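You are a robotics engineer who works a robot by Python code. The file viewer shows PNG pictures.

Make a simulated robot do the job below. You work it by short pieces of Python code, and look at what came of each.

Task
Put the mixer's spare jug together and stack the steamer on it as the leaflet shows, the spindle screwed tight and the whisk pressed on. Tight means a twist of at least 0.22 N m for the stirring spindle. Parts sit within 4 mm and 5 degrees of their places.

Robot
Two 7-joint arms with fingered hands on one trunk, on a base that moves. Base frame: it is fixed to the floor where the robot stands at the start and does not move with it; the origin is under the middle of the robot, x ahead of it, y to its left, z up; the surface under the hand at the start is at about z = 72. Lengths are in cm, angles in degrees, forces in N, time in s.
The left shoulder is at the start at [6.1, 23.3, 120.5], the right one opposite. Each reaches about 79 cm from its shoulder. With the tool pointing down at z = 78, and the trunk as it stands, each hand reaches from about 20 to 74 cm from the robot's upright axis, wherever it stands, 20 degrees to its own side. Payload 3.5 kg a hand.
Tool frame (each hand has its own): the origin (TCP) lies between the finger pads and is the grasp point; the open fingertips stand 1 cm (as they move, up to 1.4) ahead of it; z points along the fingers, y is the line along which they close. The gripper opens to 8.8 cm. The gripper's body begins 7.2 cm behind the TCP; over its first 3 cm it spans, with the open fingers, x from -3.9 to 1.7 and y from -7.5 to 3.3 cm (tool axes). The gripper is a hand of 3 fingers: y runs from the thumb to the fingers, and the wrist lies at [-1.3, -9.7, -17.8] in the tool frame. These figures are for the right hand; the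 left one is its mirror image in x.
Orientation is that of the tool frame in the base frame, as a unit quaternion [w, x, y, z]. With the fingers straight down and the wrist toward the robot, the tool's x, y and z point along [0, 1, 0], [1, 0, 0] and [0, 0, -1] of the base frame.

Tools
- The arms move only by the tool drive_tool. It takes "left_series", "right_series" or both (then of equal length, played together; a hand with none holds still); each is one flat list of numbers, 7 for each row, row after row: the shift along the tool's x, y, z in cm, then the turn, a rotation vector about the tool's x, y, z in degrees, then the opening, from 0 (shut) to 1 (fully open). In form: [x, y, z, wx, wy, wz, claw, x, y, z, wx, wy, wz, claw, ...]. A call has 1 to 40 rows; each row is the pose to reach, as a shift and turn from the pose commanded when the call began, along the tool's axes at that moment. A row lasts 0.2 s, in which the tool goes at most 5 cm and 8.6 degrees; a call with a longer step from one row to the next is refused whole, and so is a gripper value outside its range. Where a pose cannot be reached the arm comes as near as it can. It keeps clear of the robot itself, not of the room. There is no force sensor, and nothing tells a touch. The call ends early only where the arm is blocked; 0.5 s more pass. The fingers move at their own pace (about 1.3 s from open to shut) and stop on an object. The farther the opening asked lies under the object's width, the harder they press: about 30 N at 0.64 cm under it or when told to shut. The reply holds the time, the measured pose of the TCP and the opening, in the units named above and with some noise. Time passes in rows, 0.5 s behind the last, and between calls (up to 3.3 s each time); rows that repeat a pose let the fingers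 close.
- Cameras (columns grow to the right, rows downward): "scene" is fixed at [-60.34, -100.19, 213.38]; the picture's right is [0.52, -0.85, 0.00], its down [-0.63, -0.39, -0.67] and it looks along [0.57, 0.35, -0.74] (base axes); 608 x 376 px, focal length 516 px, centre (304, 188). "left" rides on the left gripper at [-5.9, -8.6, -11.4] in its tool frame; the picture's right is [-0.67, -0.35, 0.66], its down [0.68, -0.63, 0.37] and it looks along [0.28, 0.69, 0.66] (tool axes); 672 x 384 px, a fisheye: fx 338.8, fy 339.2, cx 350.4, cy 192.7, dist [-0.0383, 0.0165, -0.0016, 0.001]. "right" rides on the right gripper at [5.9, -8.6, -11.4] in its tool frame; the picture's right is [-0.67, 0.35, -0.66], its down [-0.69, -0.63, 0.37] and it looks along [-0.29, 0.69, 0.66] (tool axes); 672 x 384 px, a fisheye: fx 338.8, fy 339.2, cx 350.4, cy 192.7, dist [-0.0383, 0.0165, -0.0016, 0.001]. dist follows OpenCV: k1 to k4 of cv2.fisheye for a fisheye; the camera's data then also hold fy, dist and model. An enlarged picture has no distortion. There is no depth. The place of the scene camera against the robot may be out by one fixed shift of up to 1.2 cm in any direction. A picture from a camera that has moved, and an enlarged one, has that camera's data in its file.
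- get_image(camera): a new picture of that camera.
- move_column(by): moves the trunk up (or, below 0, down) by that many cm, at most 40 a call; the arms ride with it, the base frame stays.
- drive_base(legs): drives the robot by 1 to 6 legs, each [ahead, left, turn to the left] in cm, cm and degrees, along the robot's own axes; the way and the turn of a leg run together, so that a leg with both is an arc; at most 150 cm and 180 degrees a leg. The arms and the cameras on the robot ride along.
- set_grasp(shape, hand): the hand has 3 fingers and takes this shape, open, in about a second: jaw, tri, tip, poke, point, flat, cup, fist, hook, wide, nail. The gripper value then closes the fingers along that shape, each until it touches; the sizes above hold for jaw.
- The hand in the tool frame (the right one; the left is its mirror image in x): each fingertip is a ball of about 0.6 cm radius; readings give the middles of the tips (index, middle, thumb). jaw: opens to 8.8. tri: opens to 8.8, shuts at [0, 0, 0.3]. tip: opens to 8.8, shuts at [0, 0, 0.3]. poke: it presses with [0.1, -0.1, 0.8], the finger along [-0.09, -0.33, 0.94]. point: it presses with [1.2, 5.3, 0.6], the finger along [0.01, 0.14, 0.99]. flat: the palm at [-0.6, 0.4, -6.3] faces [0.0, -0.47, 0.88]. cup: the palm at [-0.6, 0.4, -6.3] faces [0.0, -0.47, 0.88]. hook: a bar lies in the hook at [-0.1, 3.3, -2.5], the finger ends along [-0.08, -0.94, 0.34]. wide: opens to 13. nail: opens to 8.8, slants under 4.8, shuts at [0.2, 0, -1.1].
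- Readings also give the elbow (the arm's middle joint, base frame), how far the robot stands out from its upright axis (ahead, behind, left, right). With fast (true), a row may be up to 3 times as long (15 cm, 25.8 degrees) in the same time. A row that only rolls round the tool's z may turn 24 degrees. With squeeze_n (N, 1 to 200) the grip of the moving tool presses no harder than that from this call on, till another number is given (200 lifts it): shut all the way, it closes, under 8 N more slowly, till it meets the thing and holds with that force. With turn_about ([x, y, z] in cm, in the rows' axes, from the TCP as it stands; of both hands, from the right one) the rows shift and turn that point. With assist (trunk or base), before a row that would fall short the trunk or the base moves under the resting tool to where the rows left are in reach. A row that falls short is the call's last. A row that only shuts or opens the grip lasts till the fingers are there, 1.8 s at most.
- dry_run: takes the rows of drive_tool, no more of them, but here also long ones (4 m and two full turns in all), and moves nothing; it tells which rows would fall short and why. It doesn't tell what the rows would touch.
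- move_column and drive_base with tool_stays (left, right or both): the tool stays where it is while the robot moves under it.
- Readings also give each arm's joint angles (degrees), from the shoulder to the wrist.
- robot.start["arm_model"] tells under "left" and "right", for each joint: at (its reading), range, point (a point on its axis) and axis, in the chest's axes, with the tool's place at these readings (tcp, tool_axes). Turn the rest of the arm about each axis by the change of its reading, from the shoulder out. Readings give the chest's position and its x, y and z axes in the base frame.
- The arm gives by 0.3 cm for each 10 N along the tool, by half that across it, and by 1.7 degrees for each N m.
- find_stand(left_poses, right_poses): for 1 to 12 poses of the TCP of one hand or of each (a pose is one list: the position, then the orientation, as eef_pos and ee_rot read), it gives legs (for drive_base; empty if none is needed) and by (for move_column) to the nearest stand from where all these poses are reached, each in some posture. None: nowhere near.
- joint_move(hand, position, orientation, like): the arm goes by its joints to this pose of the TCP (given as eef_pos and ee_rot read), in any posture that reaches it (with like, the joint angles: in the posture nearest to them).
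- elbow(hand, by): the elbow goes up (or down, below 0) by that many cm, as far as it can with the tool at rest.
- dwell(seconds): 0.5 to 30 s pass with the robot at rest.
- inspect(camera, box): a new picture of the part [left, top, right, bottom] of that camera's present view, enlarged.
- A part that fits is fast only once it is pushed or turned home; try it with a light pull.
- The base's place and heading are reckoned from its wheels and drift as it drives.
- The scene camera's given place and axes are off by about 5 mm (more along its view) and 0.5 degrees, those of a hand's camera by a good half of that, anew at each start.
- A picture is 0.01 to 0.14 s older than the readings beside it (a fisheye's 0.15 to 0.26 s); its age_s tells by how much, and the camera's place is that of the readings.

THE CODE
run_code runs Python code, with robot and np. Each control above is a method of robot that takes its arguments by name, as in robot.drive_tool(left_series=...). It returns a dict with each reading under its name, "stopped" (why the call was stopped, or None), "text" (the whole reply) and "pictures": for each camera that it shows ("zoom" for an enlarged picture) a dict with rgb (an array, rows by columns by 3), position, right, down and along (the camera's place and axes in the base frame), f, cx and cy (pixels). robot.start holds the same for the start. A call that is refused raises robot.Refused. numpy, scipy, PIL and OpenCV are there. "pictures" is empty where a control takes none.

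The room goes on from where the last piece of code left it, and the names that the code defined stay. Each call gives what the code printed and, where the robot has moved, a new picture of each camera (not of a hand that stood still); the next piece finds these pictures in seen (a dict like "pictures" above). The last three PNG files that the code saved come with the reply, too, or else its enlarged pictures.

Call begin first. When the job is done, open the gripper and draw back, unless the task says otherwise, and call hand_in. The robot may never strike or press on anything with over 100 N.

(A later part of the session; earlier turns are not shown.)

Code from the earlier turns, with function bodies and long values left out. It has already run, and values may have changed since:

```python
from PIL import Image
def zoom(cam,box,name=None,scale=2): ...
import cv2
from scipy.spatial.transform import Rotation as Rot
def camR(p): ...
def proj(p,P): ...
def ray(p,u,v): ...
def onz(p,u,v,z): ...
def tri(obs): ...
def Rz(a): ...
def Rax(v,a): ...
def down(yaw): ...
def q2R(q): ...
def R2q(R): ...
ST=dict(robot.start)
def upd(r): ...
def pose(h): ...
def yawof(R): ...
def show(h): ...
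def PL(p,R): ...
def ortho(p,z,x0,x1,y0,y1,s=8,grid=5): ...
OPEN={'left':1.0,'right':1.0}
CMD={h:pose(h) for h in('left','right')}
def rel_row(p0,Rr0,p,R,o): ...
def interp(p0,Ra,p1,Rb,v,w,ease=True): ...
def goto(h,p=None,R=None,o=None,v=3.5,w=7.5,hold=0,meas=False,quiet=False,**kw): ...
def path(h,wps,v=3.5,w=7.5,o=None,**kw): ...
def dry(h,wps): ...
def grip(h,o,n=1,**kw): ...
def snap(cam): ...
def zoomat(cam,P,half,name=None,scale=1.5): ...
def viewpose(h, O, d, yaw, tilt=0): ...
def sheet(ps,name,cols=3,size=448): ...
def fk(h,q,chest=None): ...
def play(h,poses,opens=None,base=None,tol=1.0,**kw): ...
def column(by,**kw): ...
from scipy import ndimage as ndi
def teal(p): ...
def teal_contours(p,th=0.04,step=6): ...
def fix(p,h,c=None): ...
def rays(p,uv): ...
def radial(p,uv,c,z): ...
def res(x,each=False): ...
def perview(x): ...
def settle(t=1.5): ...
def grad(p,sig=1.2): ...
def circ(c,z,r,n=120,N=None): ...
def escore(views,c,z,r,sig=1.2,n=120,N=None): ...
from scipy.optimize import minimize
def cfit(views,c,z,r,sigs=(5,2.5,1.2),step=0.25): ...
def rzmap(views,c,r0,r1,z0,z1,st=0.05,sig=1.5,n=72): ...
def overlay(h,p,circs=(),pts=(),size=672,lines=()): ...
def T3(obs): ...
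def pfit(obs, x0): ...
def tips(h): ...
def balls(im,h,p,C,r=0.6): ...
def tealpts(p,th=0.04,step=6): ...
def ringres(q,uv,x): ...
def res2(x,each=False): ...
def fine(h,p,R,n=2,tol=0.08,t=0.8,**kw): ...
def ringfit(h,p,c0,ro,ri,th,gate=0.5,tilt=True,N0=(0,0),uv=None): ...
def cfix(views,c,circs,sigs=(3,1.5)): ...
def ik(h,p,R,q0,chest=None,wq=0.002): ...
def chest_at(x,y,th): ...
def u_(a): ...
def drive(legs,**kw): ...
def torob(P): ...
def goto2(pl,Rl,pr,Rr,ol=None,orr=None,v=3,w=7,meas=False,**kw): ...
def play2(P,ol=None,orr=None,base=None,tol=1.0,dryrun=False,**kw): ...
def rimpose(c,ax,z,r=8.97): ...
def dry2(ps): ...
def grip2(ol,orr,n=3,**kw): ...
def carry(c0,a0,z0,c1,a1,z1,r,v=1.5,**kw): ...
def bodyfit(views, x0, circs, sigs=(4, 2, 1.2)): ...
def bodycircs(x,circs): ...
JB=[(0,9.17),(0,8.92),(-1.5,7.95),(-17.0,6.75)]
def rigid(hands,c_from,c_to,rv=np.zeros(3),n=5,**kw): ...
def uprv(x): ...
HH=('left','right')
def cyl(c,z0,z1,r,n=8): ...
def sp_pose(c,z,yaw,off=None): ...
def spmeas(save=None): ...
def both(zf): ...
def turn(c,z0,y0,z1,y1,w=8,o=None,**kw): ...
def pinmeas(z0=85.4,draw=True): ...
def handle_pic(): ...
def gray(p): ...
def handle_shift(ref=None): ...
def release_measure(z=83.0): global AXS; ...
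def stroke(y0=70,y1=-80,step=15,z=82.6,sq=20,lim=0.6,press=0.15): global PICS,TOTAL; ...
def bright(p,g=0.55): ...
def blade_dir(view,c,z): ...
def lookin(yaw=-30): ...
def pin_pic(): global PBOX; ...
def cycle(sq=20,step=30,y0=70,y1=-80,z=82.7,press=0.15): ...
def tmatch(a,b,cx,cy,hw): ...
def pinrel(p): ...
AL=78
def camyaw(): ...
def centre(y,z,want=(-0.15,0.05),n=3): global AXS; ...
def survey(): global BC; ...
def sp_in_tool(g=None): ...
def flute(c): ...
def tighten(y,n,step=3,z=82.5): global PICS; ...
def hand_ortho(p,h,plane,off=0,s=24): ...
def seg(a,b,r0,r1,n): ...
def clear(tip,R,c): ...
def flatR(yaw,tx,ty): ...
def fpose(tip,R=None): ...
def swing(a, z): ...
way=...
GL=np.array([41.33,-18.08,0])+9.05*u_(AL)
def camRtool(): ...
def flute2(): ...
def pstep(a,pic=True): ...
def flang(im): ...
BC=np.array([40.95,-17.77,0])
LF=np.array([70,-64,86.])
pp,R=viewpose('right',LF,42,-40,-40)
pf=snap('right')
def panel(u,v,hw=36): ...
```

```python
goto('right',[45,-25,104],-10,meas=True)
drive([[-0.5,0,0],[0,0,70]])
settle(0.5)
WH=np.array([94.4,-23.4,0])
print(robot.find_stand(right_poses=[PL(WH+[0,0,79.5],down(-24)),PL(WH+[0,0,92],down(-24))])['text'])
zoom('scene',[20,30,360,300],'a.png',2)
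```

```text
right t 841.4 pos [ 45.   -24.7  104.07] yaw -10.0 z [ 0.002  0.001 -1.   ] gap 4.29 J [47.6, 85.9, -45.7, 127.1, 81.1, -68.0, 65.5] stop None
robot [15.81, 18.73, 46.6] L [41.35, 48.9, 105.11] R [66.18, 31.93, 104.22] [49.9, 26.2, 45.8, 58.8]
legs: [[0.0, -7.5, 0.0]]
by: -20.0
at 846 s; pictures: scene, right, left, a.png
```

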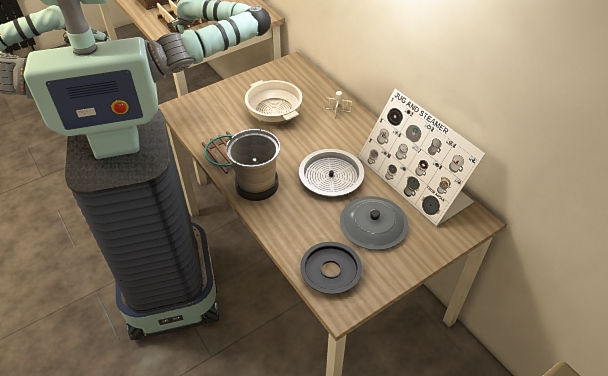

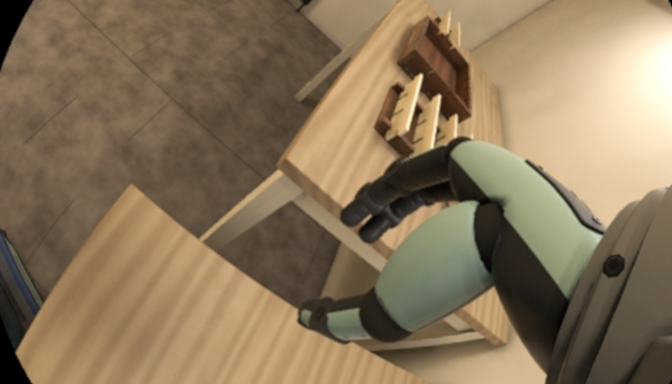

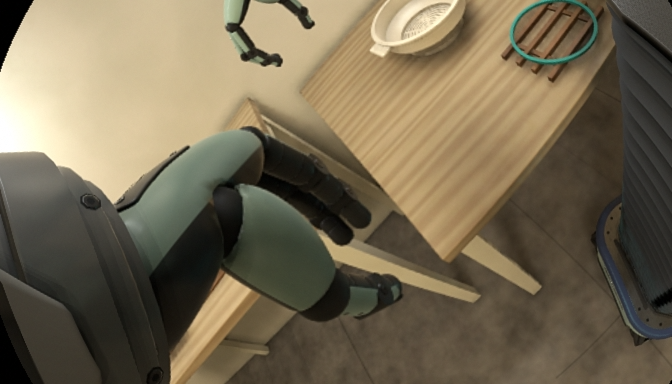

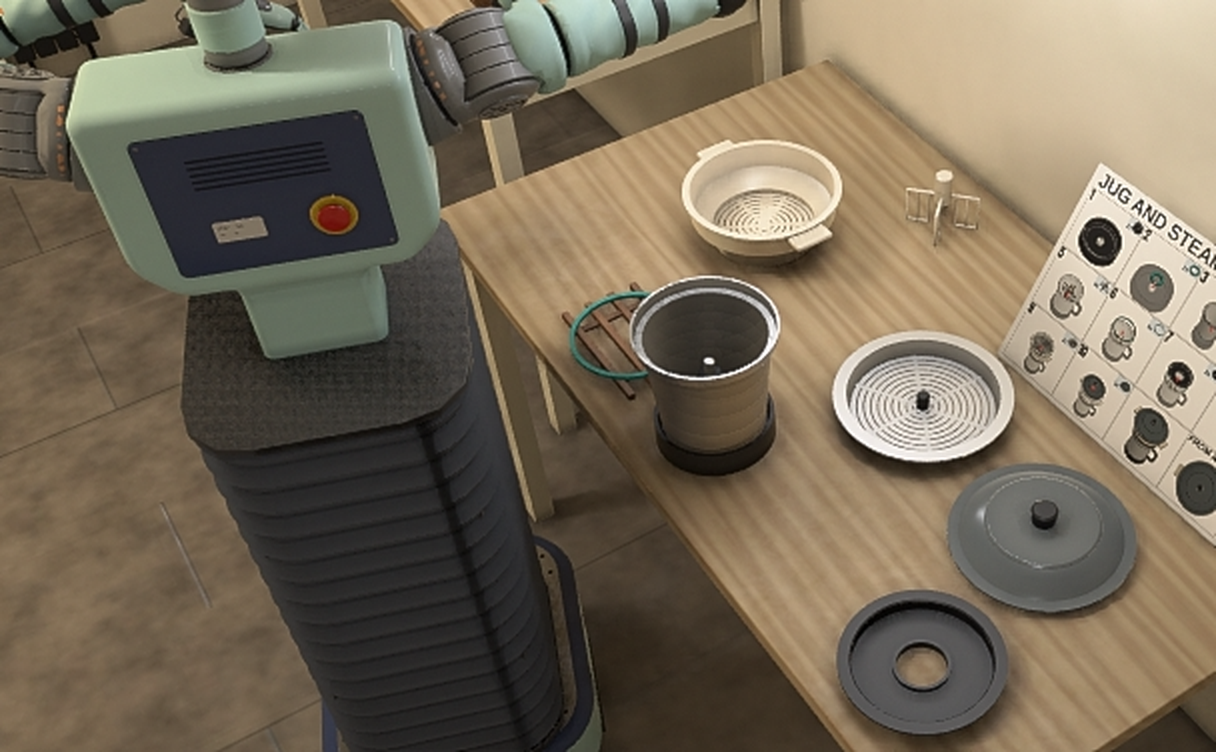

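```python
drive([[0.8,-2.4,0]])
dry('right',[([72,12,104],15),([78,-10,102],-20)])
path('right',[([72,12,104],15),([78,-10,102],-20)])
column(-14,tool_stays='right')
for yw in(-24,-10,-40):
    dry('right',[(WH+[0,0,90],yw),(WH+[0,0,79.3],yw)])
show('left'); print(ST['right_elbow'],ST['left_elbow'])
```

```text
robot [17.97, 17.48, 46.6] L [43.95, 47.59, 105.12] R [68.59, 30.59, 104.1] [50.0, 26.4, 45.5, 59.1]
every row is in reach
right fingertips at the last pose, as now bent (base frame): [[80.5, -10.4, 101.7], [80.1, -11.8, 101.8], [75.1, -9.0, 101.8]]
right t 851.4 pos [ 77.97  -9.93 102.18] yaw -20.0 z [ 0.005  0.003 -1.   ] gap 4.29 J [26.9, 137.1, -77.7, 124.5, 54.8, -34.1, 124.3] stop None
chest [18.21, 17.6, 118.95] [0.6853, 0.7218, -0.0971] L [43.69, 47.47, 100.94] R [77.74, -10.02, 102.14]
every row is in reach
right fingertips at the last pose, as now bent (base frame): [[97.2, -24.0, 78.9], [96.7, -25.4, 79.0], [91.9, -22.2, 79.0]]
right hand would fall short: row 1 (row 1: joint 5 at its end (1 is at the shoulder); short by 2.1 cm and 1.0 degrees; another posture of the arm reaches the last pose; with assist the robot looks for a place from which the rows are in reach)
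right fingertips at the last pose, as now bent (base frame): [[97.3, -23.4, 78.9], [97.1, -24.8, 79.0], [91.6, -22.9, 79.0]]
every row is in reach
right fingertips at the last pose, as now bent (base frame): [[96.9, -24.8, 78.9], [96.1, -25.9, 79.0], [92.3, -21.5, 79.0]]
left t 852.8 pos [ 43.69  47.47 100.94] yaw -29.1 z [ 0.002  0.001 -1.   ] gap 2.94 J [70.7, 50.2, -57.2, 120.3, 99.3, -73.1, 27.1] stop None
[49.46, -11.87, 141.58] [10.76, 67.57, 114.66]
at 853 s; pictures: scene, right, left
```

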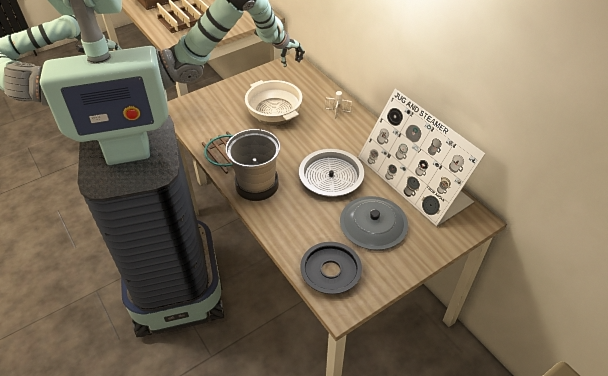

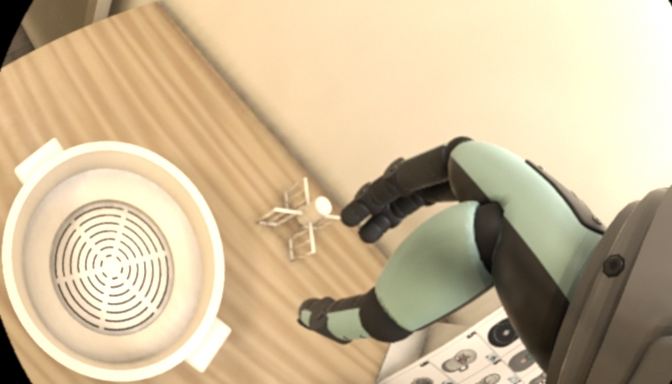

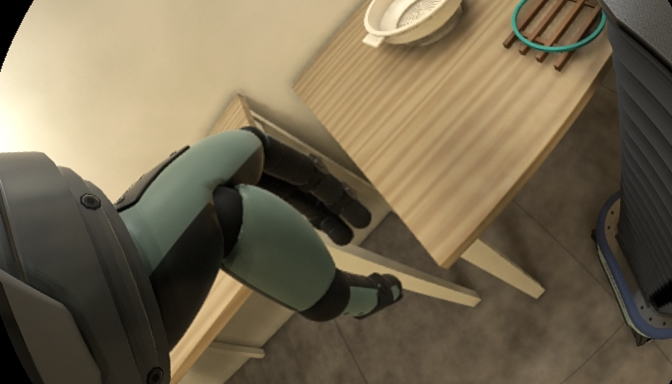

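```python
settle(1)
DV=[('right',zoomat('right',[81.5,1,77],17))]; WV=[('right',zoomat('right',WH+[0,0,77],8))]
vv=[viewpose('right',WH+[0,0,78],27,-30),viewpose('right',WH+[0,0,78],24,-62)]
print([p for p,R in vv]); dry('right',vv)
for pp,R in vv:
    goto('right',pp,R,meas=True); settle(2); WV.append(('right',zoomat('right',WH+[0,0,77],8)))
sheet([v[1] for v in WV+DV],'a.png',2,672)
```

```text
[array([ 88.079, -27.188,  90.69 ]), array([ 87.72 , -24.429,  88.014])]
every row is in reach
right fingertips at the last pose, as now bent (base frame): [[89.6, -26.6, 87.6], [88.4, -27.3, 87.7], [86.5, -21.9, 87.7]]
right t 856.1 pos [ 88.09 -27.11  90.75] yaw -29.8 z [ 0.002  0.001 -1.   ] gap 4.29 J [16.3, 114.6, -87.0, 76.0, 112.7, -7.2, 57.2] stop None
right t 859.9 pos [ 87.88 -24.36  88.05] yaw -62.2 z [-0.006 -0.001 -1.   ] gap 4.29 J [17.4, 108.8, -74.5, 76.3, 92.8, -44.7, 119.4] stop None
at 862 s; pictures: scene, right, a.png
```

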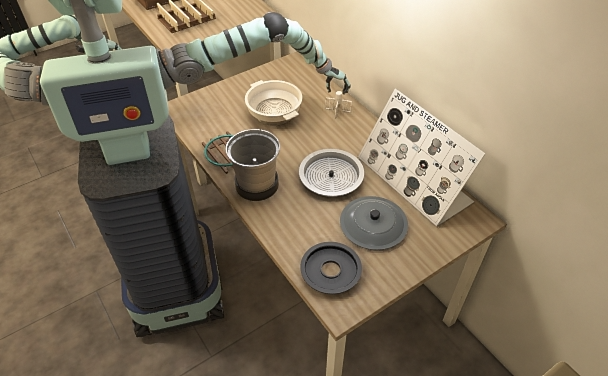

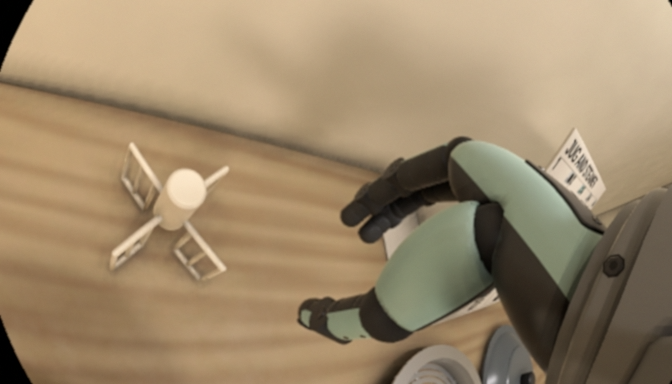

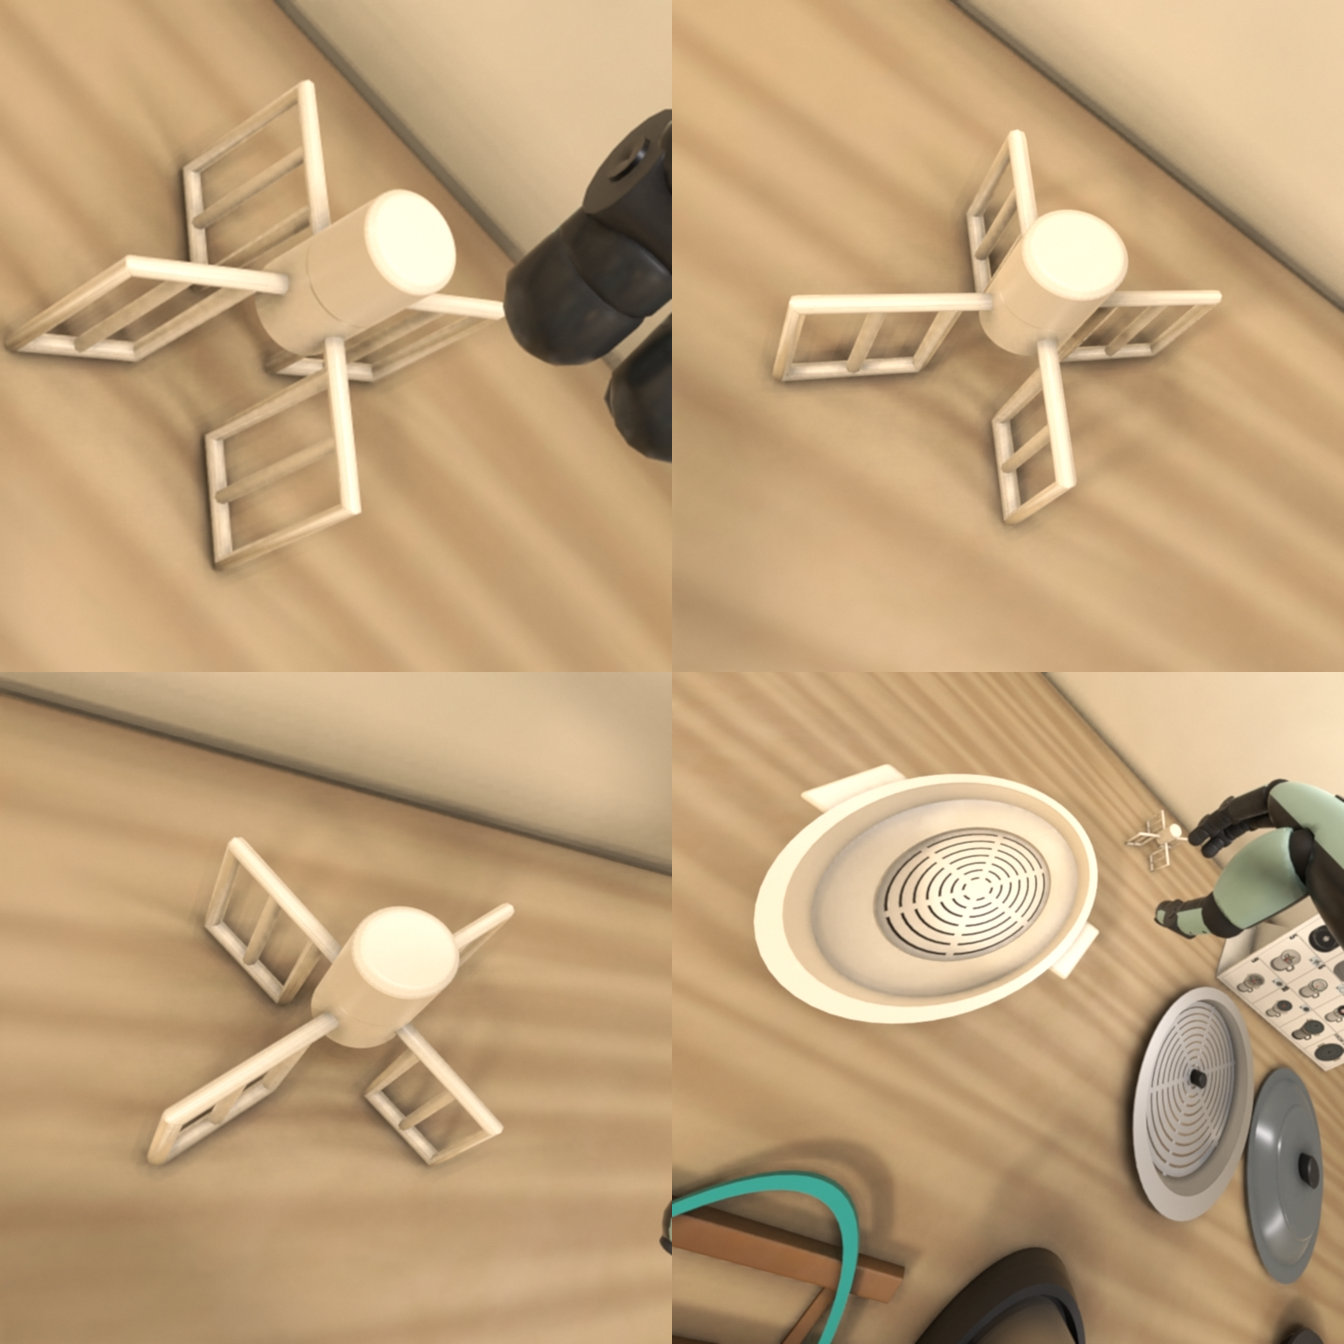

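```python
top,e=T3([(WV[0],412,241),(WV[1],1076-672,253),(WV[2],406,950-672)]); print('top',top,e)
cor=[]
for nm,a_,b_,c_ in[('A',(306,85),(1017-672,134),(237,842-672)),('B',(131,263),(795-672,303),(167,1118-672)),('C',(353,509),(1068-672,484),(498,1130-672)),('D',(499,311),(1217-672,297),(510,908-672))]:
    X,e=T3([(WV[0],*a_),(WV[1],*b_),(WV[2],*c_)]); cor.append(X); d=X-top; print(nm,X,e,'r %.2f ang %.1f'%(np.hypot(*d[:2]),np.degrees(np.arctan2(d[1],d[0]))))
print(np.mean(cor,0))
X,e=T3([(WV[0],221,563),(WV[1],1011-672,518),(WV[2],430,1160-672)]); print('C bottom',X,e)
x,e=cfit(WV,top,top[2]-0.1,1.3,sigs=(3,1.5)); print(x,e)
M,rs,zs=rzmap(WV,x[:2],0.8,1.8,74,82.5)
sheet([overlay(*v,[x,(x[0],x[1],76.6,1.35),(x[0],x[1],78.6,1.35)]) for v in WV],'a.png',3,448)
```

```text
top [ 94.908 -21.706  81.25 ] [0.15, 0.07, 0.13]
A [100.009 -19.994  77.996] [0.1, 0.06, 0.11] r 5.38 ang 18.6
B [ 93.152 -16.545  78.016] [0.14, 0.05, 0.16] r 5.45 ang 108.8
C [ 89.725 -23.487  77.902] [0.1, 0.05, 0.07] r 5.48 ang -161.0
D [ 96.645 -26.979  77.814] [0.12, 0.09, 0.09] r 5.55 ang -71.8
[ 94.883 -21.751  77.932]
C bottom [ 89.819 -23.422  72.208] [0.17, 0.04, 0.14]
[ 94.671 -21.633  81.523   1.281] 0.26567717154864806
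[(1.3, 81.5, 0.261), (1.05, 76.6, 0.166), (0.8, 75.75, 0.161), (1.65, 75.9, 0.151), (1.6, 75.1, 0.148), (1.5, 77.25, 0.147), (1.6, 77.9, 0.14), (1.75, 78.3, 0.136), (1.65, 74.1, 0.135), (1.75, 78.6, 0.133), (1.0, 74.2, 0.13), (1.3, 74.45, 0.129), (0.8, 74.45, 0.129), (1.25, 75.85, 0.129)]
at 862 s; pictures: a.png
```

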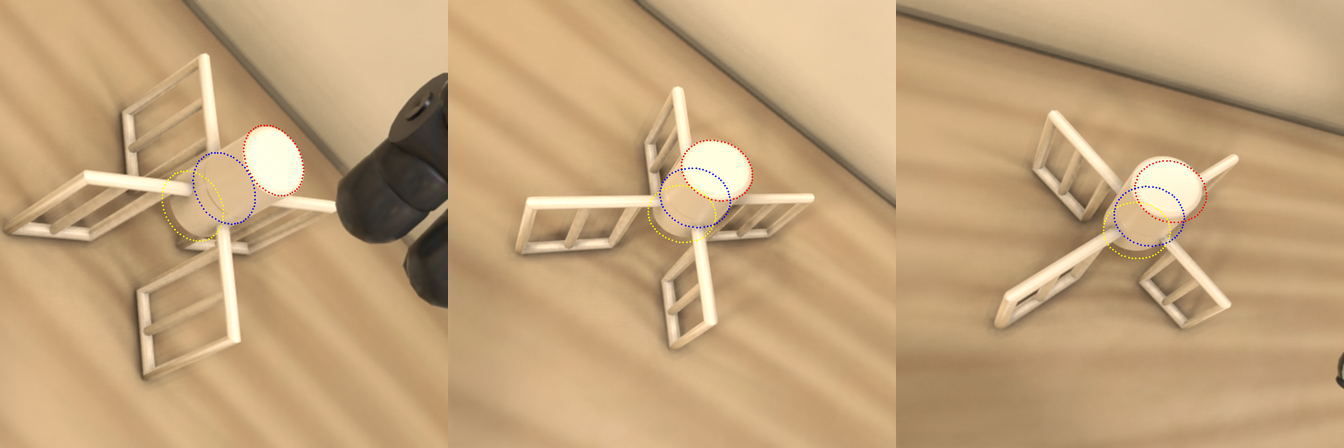

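```python
WH=np.array([94.87,-21.72,0]); R=down(-35); G=WH+[0,0,80.3]+R@[0.15,0,0]
goto('right',G+[0,0,7],R,meas=True,o=0.55); goto('right',G+[0,0,3],R,meas=True,v=1.5); fine('right',G+[0,0,3],R,n=1)
goto('right',G,R,meas=True,v=1); settle(1)
def hubfit(p,g,z,r=1.25,rng=0.75):
    V_=[('right',p)]; best=None
    for dx in np.arange(-rng,rng+.01,0.15):
        for dy in np.arange(-rng,rng+.01,0.15):
            c=np.array(g[:2])+[dx,dy]; e=escore(V_,c,z,r,4,60)
            if best is None or e>best[0]: best=(e,c)
    return cfix(V_,best[1],[(z,r)],sigs=(3,1.5))
p=zoomat('right',G,5); pt,Rt=pose('right'); c=hubfit(p,WH,81.25); print(c,Rt.T@(np.r_[c,81.25]-pt)); show('right')
balls(overlay('right',p,[(*c,81.25,1.25),(*c,76.6,1.3)],pts=[np.r_[c,77.9]+5.45*u_(18.7+90*k_) for k_ in range(4)]),'right',p,tips('right')).save('a.png')
```

```text
right t 863.6 pos [ 94.96 -21.64  87.36] yaw -35.1 z [-0.004 -0.002 -1.   ] gap 4.78 J [19.0, 100.0, -70.0, 59.6, 98.4, -30.3, 77.0] stop None
right t 865.0 pos [ 95.   -21.64  83.32] yaw -35.1 z [-0.004 -0.002 -1.   ] gap 4.78 J [18.7, 93.5, -70.4, 54.3, 94.7, -28.2, 78.4] stop None
right t 865.8 pos [ 94.99 -21.65  83.31] yaw -35.1 z [-0.004 -0.002 -1.   ] gap 4.78 J [18.7, 93.5, -70.4, 54.3, 94.6, -28.2, 78.4] stop None
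right t 867.2 pos [ 94.89 -21.67  80.29] yaw -35.1 z [-0.     0.004 -1.   ] gap 4.78 J [18.4, 88.2, -70.1, 48.7, 93.8, -26.4, 76.9] stop None
[ 94.911 -21.795] [-0.111  0.104 -0.961]
right t 868.2 pos [ 94.89 -21.64  80.29] yaw -35.1 z [-0.     0.004 -1.   ] gap 4.78 J [18.5, 88.2, -70.2, 48.7, 93.7, -26.4, 77.1] stop None
at 868 s; pictures: scene, right, a.png
```

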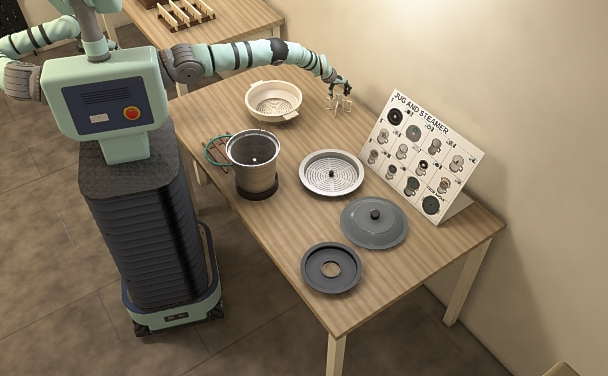

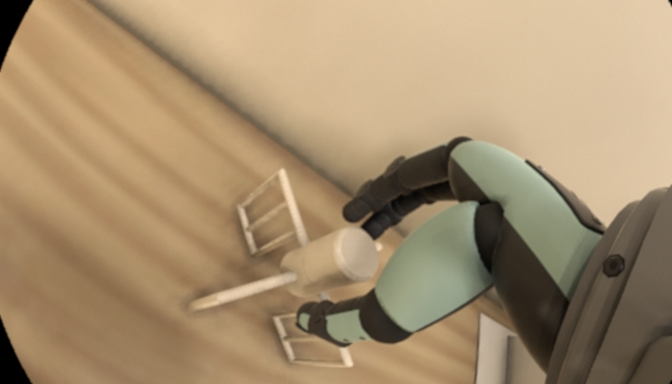

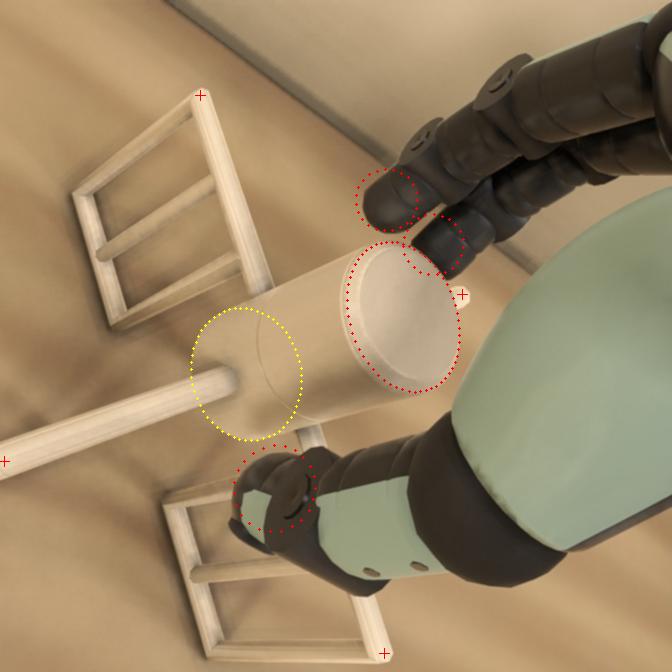

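```python
grip('right',0.36,1,squeeze_n=10); grip('right',0.1,5,squeeze_n=10); settle(0.5); print(ST['right_fingertips'])
goto('right',G+[0,0,3],R,v=0.8); settle(0.7); print(ST['right_fingertips'])
p=zoomat('right',pose('right')[0]-[0,0,2],7,'a.png')
```

```text
right t 869.7 pos [ 94.89 -21.65  80.28] yaw -35.1 z [-0.     0.004 -1.   ] gap 3.14 J [18.5, 88.2, -70.2, 48.7, 93.7, -26.4, 77.1] stop None
right t 871.3 pos [ 94.89 -21.65  80.29] yaw -35.1 z [-0.     0.004 -1.   ] gap 2.01 J [18.5, 88.2, -70.2, 48.7, 93.6, -26.4, 77.1] stop None
[[0.62, 1.62, 0.29], [-0.89, 1.54, 0.34], [-0.02, -1.61, 0.18]]
right t 873.3 pos [ 94.93 -21.57  83.27] yaw -35.1 z [ 0.001  0.003 -1.   ] gap 2.05 J [18.0, 93.6, -69.6, 54.4, 94.2, -27.7, 78.7] stop None
[[0.55, 1.65, 0.31], [-0.89, 1.54, 0.34], [-0.02, -1.61, 0.18]]
at 874 s; pictures: scene, right, a.png
```

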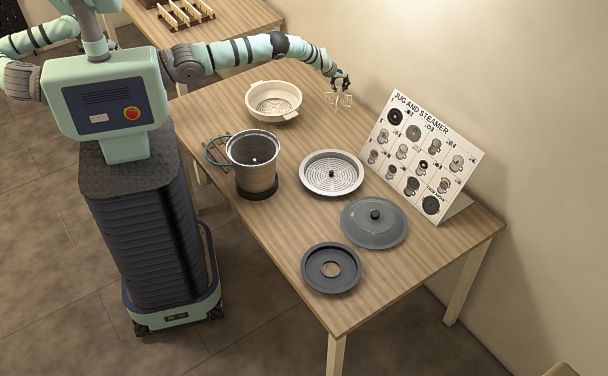

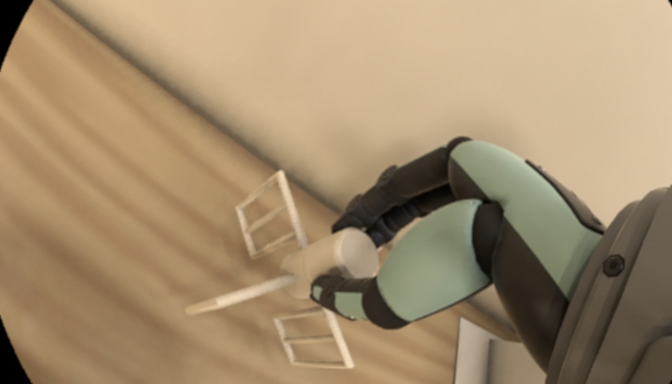

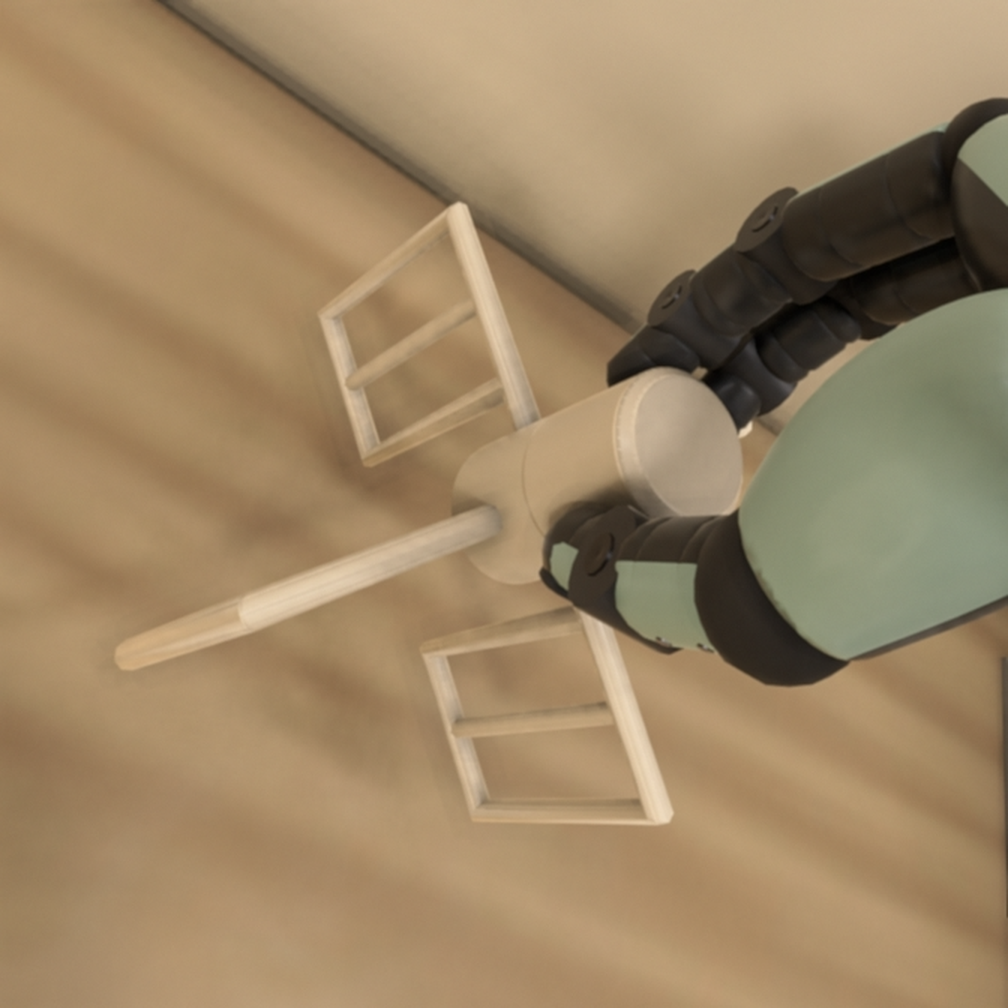

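```python
wp=[([90,-19,95],-32),([78,-10,104],-20),([72,12,105],15),([68,28,105],55)]
dry('right',wp); path('right',wp,v=2.5,w=5)
column(4)
drive([[-0.8,2.4,0],[0,0,-71]])
settle(1); show('right'); show('left')
```

```text
every row is in reach
right fingertips at the last pose, as now bent (base frame): [[68.1, 29.5, 104.5], [69.2, 28.7, 104.6], [66.7, 26.6, 104.6]]
right t 884.1 pos [ 67.54  27.98 104.78] yaw 54.9 z [ 0.006  0.    -1.   ] gap 2.02 J [-29.3, 124.7, 32.0, 130.1, 86.7, -46.6, 73.2] stop None
chest [17.67, 17.06, 122.84] [0.6872, 0.7236, -0.065] L [43.67, 47.74, 104.65] R [67.72, 28.07, 108.66]
robot [15.5, 18.86, -25.0] L [52.41, 3.82, 104.81] R [41.29, -25.0, 108.86] [46.6, 25.9, 45.6, 51.1]
right t 890.0 pos [ 41.3  -25.05 108.78] yaw -16.1 z [ 0.004 -0.009 -1.   ] gap 2.21 J [-20.3, 140.2, 13.4, 128.5, 81.5, -27.0, 75.2] stop None
left t 890.0 pos [ 52.44   4.02 104.63] yaw -100.6 z [-0.    -0.002 -1.   ] gap 2.94 J [76.3, 52.5, -66.2, 118.3, 100.3, -63.9, 23.4] stop None
at 890 s; pictures: scene, right, left
```

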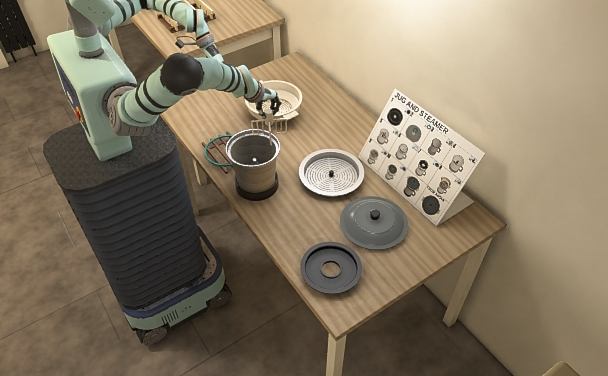

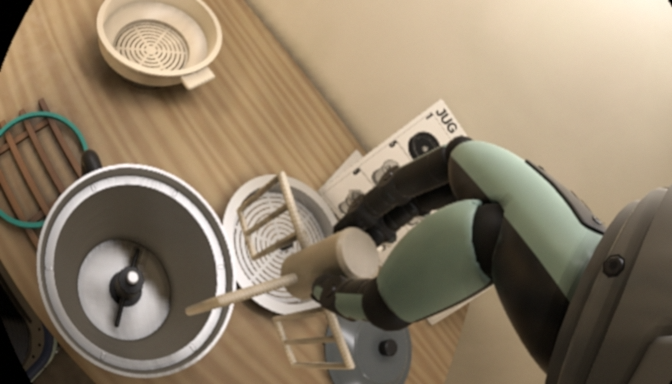

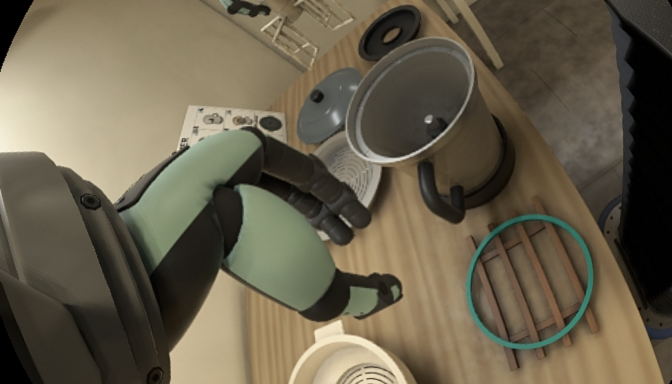

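```python
JCc=[(91.14+dz,r) for dz,r in JB[:3]]
JN=[(h,zoomat(h,BC+[0,0,88],13)) for h in HH]
c=cfix(JN,BC,JCc,sigs=(14,8,4,2)); print('jug',c,[cfix([v_],c,JCc,sigs=(4,2)) for v_ in JN])
v=('right',zoomat('right',np.r_[c,79],8)); ba_=blade_dir(v,c,76.1); sp=cfix([v],c,[(83.1,1.47),(85.15,.55)],sigs=(6,3,1.5)); print('blade',ba_,'spindle',sp)
BC=np.r_[(c+sp)/2,0]; YW=ba_-53.7+90; print(YW)
OFF=np.array([-0.1,0,0])
dry('right',[sp_pose(BC,103,YW,OFF),sp_pose(BC,86,YW,OFF)])
goto('right',*sp_pose(BC,103,YW,OFF),meas=True,v=2,w=5); goto('right',*sp_pose(BC,100.5,YW,OFF),meas=True,v=1)
pl,Rl=viewpose('left',BC+[0,0,96],36,-105,-40); goto('left',pl,Rl,meas=True); settle(2)
pt,Rt=pose('right')
WH_=[(h,zoomat(h,pt-[0,0,3.5],8)) for h in HH]
def whisk_model(x):
    # x: top xyz, tilt nx ny, paddle angle
    M=Rot.from_rotvec([-x[4],x[3],0]).as_matrix(); L=[]
    for k_ in range(4):
        d=u_(x[5]+90*k_); L.append(x[:3]+np.array([1.3*d-[0,0,3.35],5.45*d-[0,0,3.35],5.4*d-[0,0,9.1],2.1*d-[0,0,9.1],2.1*d-[0,0,3.35]])@M.T)
    return L
WB=[(-0.05,1.25),(-4.7,1.3)]
xw=np.r_[pt+Rt@[-0.1,0.05,-0.97],0,0,YW+53.7]
sheet([overlay(*v_,bodycircs(xw[:5],WB),lines=whisk_model(xw)) for v_ in WH_],'a.png',2,672)
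```

```text
jug [ 41.283 -17.834] [array([ 41.291, -17.854]), array([ 41.189, -17.508])]
blade 3.5 spindle [ 41.278 -17.619]
39.8
right hand would fall short: row 2 (row 2: joint 1, 5 at its end (1 is at the shoulder); short by 10.1 cm and 0.0 degrees; another posture of the arm reaches the last pose; with assist the robot looks for a place from which the rows are in reach)
right fingertips at the last pose, as now bent (base frame): [[42.2, -16.2, 85.7], [43.1, -17.2, 85.7], [40.1, -18.6, 85.8]]
right t 893.1 pos [ 41.23 -17.67 103.11] yaw 39.7 z [ 0.003  0.007 -1.   ] gap 2.21 J [-63.8, 132.6, 52.3, 118.6, 137.9, -27.9, -33.5] stop None
right t 894.4 pos [ 41.24 -17.61 100.48] yaw 39.7 z [ 0.    -0.004 -1.   ] gap 2.21 J [-67.4, 135.2, 51.1, 117.7, 136.2, -23.2, -36.3] stop None
left t 897.1 pos [ 52.55  -0.96 107.12] yaw -105.2 z [-0.168 -0.622 -0.765] gap 2.94 J [48.5, 46.7, -47.7, 113.8, 106.0, -32.8, -23.6] stop None
at 899 s; pictures: scene, right, left, a.png
```

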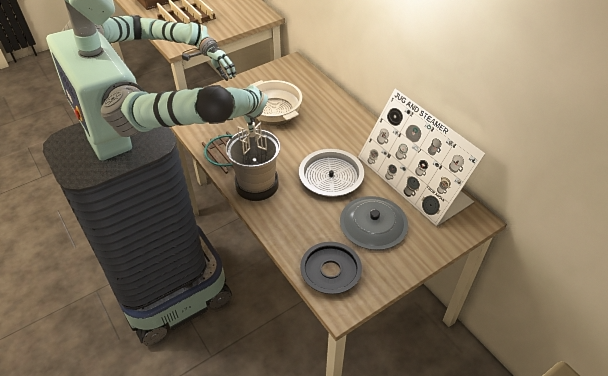

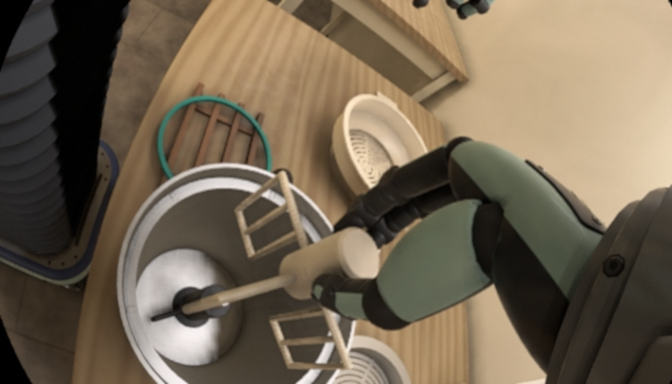

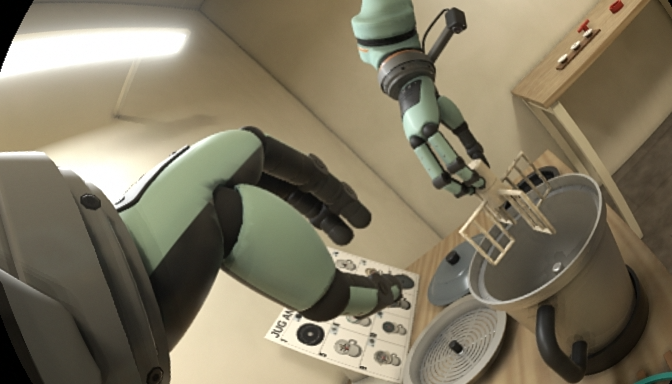

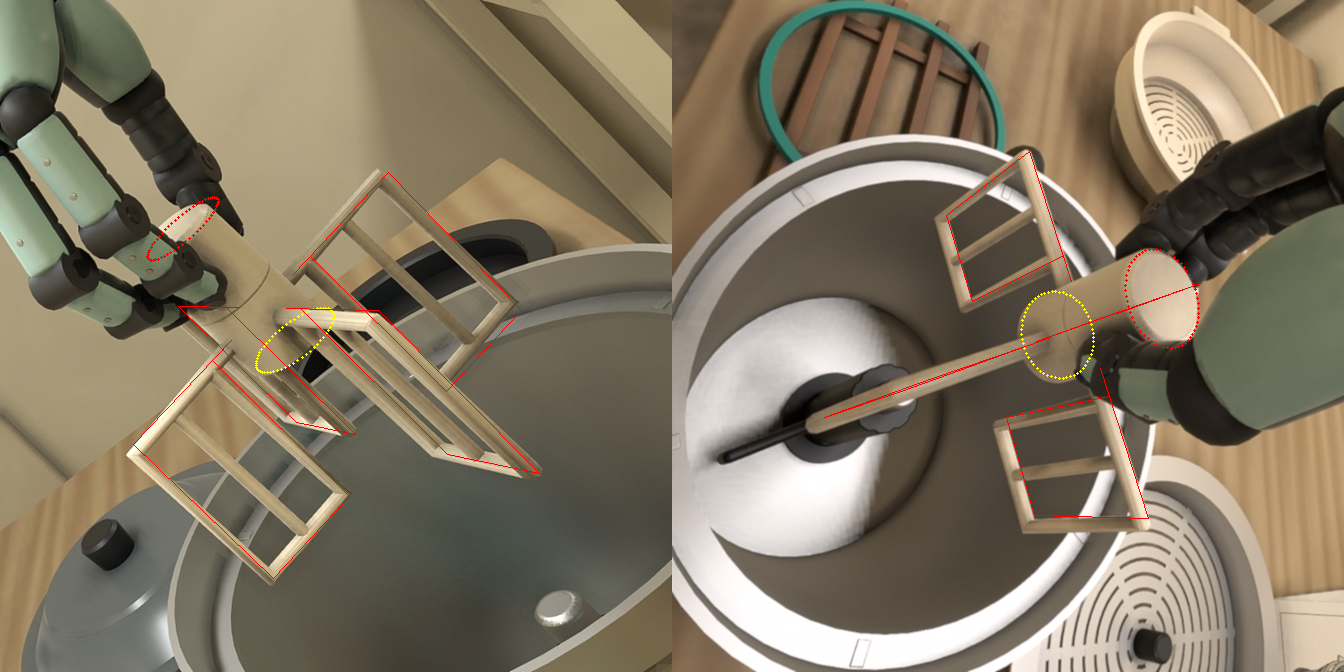

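```python
goto('right',*sp_pose(BC,104,YW,OFF),meas=True,v=1)
print(ST['right_elbow'])
def elbow(h,by):
    r=upd(robot.elbow(hand=h,by=by)); CMD[h]=pose(h)
    extra=[l for l in r['text'].split('\n') if l.split(':')[0] not in r]
    print(extra,r['stopped'],ST[h+'_elbow']); show(h)
elbow('right',-14)
dry('right',[sp_pose(BC,100,YW,OFF),sp_pose(BC,86,YW,OFF)])
```

```text
right t 900.8 pos [ 41.36 -17.5  103.81] yaw 40.3 z [ 0.001 -0.003 -1.   ] gap 2.08 J [-61.6, 132.3, 51.7, 118.8, 138.6, -29.8, -32.5] stop None
[10.42, -30.69, 136.21]
[] None [10.19, -30.7, 135.36]
right t 901.4 pos [ 41.38 -17.51 103.8 ] yaw 40.3 z [ 0.001 -0.003 -1.   ] gap 2.08 J [-63.4, 131.1, 54.8, 119.0, 136.5, -31.6, -29.8] stop None
right hand would fall short: row 2 (row 2: joint 1, 5 at its end (1 is at the shoulder); short by 9.6 cm and 0.0 degrees; another posture of the arm reaches the last pose; with assist the robot looks for a place from which the rows are in reach)
right fingertips at the last pose, as now bent (base frame): [[42.0, -16.2, 85.8], [42.9, -17.3, 85.8], [39.9, -18.7, 85.9]]
at 901 s; pictures: scene, right
```

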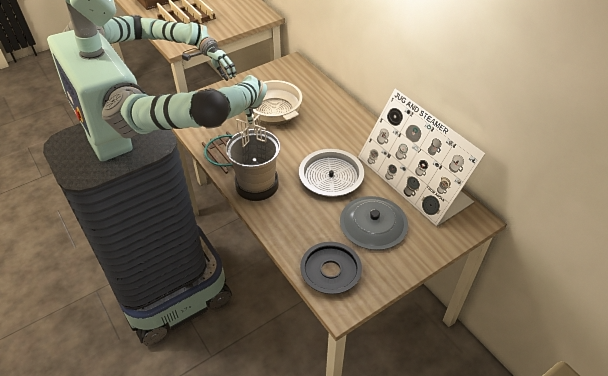

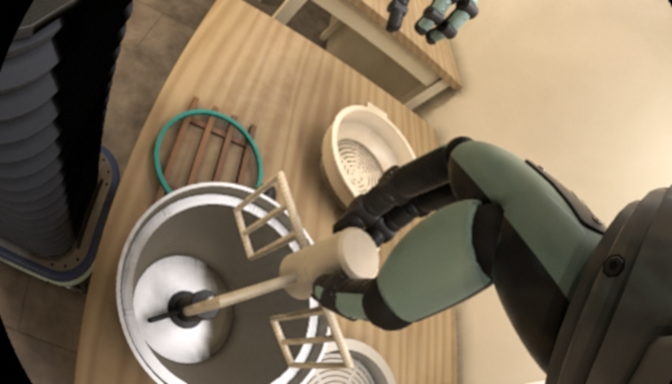

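```python
q0=np.array(ST['right_joint angles'])
for tgt in([41.3,-17.6,110],[42,-24,110]):
    R=down(YW); q1,e=ik('right',np.array(tgt),R,np.array([47,90,-51,120,121,-52,-17.])); qa,e0=ik('right',np.array(tgt),R,q0); print(np.round(qa),np.round(q1),e0,e)
    for t in np.linspace(0,1,6):
        p,Rr,pts=fk('right',qa+(q1-qa)*t); print('  ',np.round(p,1),np.round(Rr[:,2],2),round(yawof(Rr)),np.round(pts[3]))
```

```text
[-56. 127.  58. 118. 143. -43. -24.] [ 60.  91. -49. 126. 127. -63.  -1.] 0.0003449757846754859 0.0007099573670385495
   [ 41.3 -17.6 110. ] [ 0. -0. -1.] 40 [  8. -31. 136.]
   [ 38.9 -23.  111.8] [ 0.02 -0.08 -1.  ] 32 [  3. -30. 137.]
   [ 37.4 -25.6 112.3] [ 0.04 -0.07 -1.  ] 27 [  0. -31. 134.]
   [ 37.6 -25.2 111.6] [ 0.05 -0.01 -1.  ] 27 [ -0. -32. 131.]
   [ 39.3 -22.1 110.6] [ 0.04  0.03 -1.  ] 32 [  3. -34. 128.]
   [ 41.3 -17.6 110. ] [ 0.  0. -1.] 40 [  8. -35. 128.]
[-62. 127.  60. 106. 154. -52. -37.] [ 57.  92. -47. 114. 136. -67. -15.] 0.0010441867805913248 0.0006838693541782313
   [ 42. -24. 110.] [ 0. -0. -1.] 40 [  8. -31. 135.]
   [ 38.9 -29.2 112.3] [ 0.01 -0.09 -1.  ] 33 [  3. -31. 136.]
   [ 36.8 -31.7 112.8] [ 0.03 -0.08 -1.  ] 28 [  0. -31. 134.]
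   [ 36.9 -31.4 111.8] [ 0.04 -0.03 -1.  ] 28 [ -0. -32. 131.]
   [ 39.1 -28.5 110.5] [ 0.04  0.02 -1.  ] 32 [  2. -34. 128.]
   [ 42. -24. 110.] [ 0. -0. -1.] 40 [  7. -35. 128.]
at 901 s; pictures: none, as the robot has not moved
```

```python
goto('right',[41.3,-17.6,110],YW,meas=True,v=2)
r=upd(robot.joint_move(hand='right',position=[41.3,-17.6,110],orientation=R2q(down(YW)),like=[60,91,-49,126,127,-63,-1])); CMD['right']=pose('right'); show('right')
dry('right',[sp_pose(BC,100,YW,OFF),sp_pose(BC,86,YW,OFF)])
goto('right',*sp_pose(BC,100.5,YW,OFF),meas=True,v=2); settle(2); show('right')
pt,Rt=pose('right')
WH_=[(h,zoomat(h,pt-[0,0,3.5],8)) for h in HH]
def ridge(p):
    if '_r' not in p:
        a=np.log(p['rgb'].astype(np.float32)+12); g=a[...,0]
        p['_r']=ndi.gaussian_filter(g,2.5)-ndi.gaussian_filter(g,12)
    return p['_r']
def wscore(views,x):
    tot=0
    for h,p in views:
        q=fix(p,h); P=[]
        for L in whisk_model(x):
            for i in range(4): P.append(L[i]+np.linspace(0.1,0.9,9)[:,None]*(L[i+1]-L[i]))
        uv=proj(q,np.vstack(P)).astype(np.float32); tot+=np.clip(cv2.remap(ridge(p),uv[None,:,0],uv[None,:,1],cv2.INTER_LINEAR),-0.1,0.25).mean()
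    return tot
def whisk_model(x):
    M=Rot.from_rotvec([-x[4],x[3],0]).as_matrix(); L=[]
    for k_ in range(4):
        d=u_(x[5]+90*k_); L.append(x[:3]+np.array([1.3*d-[0,0,3.45],5.4*d-[0,0,3.45],5.4*d-[0,0,9.25],2.05*d-[0,0,9.25],2.05*d-[0,0,3.45]])@M.T)
    return L
def wfit(views,x0):
    x=np.array(x0,float)
    for it in range(2):
        o=minimize(lambda x:-(wscore(views,x)+0.15*sum(escore(views,cc[:2],cc[2],cc[3],2.5,N=x[3:5]) for cc in bodycircs(x[:5],WB[:1]))),x,method='Nelder-Mead',options=dict(initial_simplex=np.vstack([x,x+np.diag([.12,.12,.12,.015,.015,1.5])]),xatol=0.002,fatol=1e-6)); x=o.x
    return x
xw=wfit(WH_,np.r_[pt+Rt@[-0.1,0.05,-0.97],0,0,YW+53.7]); print(xw,'hub bottom',np.array(bodycircs(xw[:5],WB)[1][:3]),'in tool',Rt.T@(xw[:3]-pt))
for v_ in WH_: print(wfit([v_],xw))
sheet([overlay(*v_,bodycircs(xw[:5],WB),lines=whisk_model(xw)) for v_ in WH_],'a.png',2,672)
```

```text
right t 903.0 pos [ 41.3  -17.74 110.1 ] yaw 39.7 z [-0.005  0.004 -1.   ] gap 2.08 J [-50.9, 127.9, 52.7, 118.6, 145.3, -42.6, -25.4] stop None
Traceback (most recent call last):
  File "code93", line 3, in <module>
    r=upd(robot.joint_move(hand='right',position=[41.3,-17.6,110],orientation=R2q(down(YW)),like=[60,91,-49,126,127,-63,-1])); CMD['right']=pose('right'); show('right')
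          ~~~~~~~~~~~~~~~~^^^^^^^^^^^^^^^^^^^^^^^^^^^^^^^^^^^^^^^^^^^^^^^^^^^^^^^^^^^^^^^^^^^^^^^^^^^^^^^^^^^^^^^^^^^^^^^^^^
Refused: it found no way there; nothing moved
at 903 s; pictures: scene, right
```

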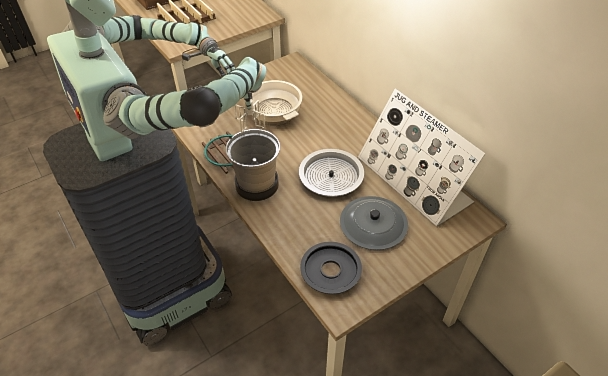

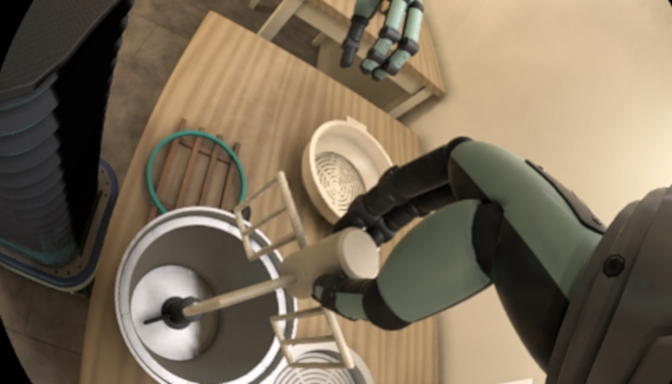

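```python
goto('left',[57,12,107],-100,meas=True)
okk=False
for tgt,yw in[([41.3,-17.6,110],YW),([42,-26,108],20),([42,-30,106],0),([45,-35,106],0)]:
    q1,e=ik('right',np.array(tgt),down(yw),np.array([45,80,-45,120,100,-60,20.])); print(tgt,np.round(q1),e)
    try:
        r=upd(robot.joint_move(hand='right',position=tgt,orientation=R2q(down(yw)),like=[float(v) for v in q1])); CMD['right']=pose('right'); show('right'); okk=True; break
    except robot.Refused as ex: print('refused',ex)
```

```text
left t 905.1 pos [ 57.11  12.05 107.03] yaw -100.0 z [ 0.004 -0.004 -1.   ] gap 2.94 J [71.2, 69.0, -59.6, 121.5, 114.2, -64.3, 8.3] stop None
[41.3, -17.6, 110] [ 50.  87. -36. 125. 125. -69.   3.] 0.0008457711245898066
refused it found no way there; nothing moved
[42, -26, 108] [ 44.  93. -37. 118. 117. -60.   8.] 0.0008238988437460156
refused it found no way there; nothing moved
[42, -30, 106] [ 43.  96. -42. 119. 100. -54.  30.] 0.00040787406194771754
right t 907.8 pos [ 42.07 -29.92 106.18] yaw 0.2 z [-0.004  0.001 -1.   ] gap 1.91 J [43.6, 96.7, -41.5, 119.3, 101.3, -54.6, 30.1] stop None
at 908 s; pictures: scene, right, left
```

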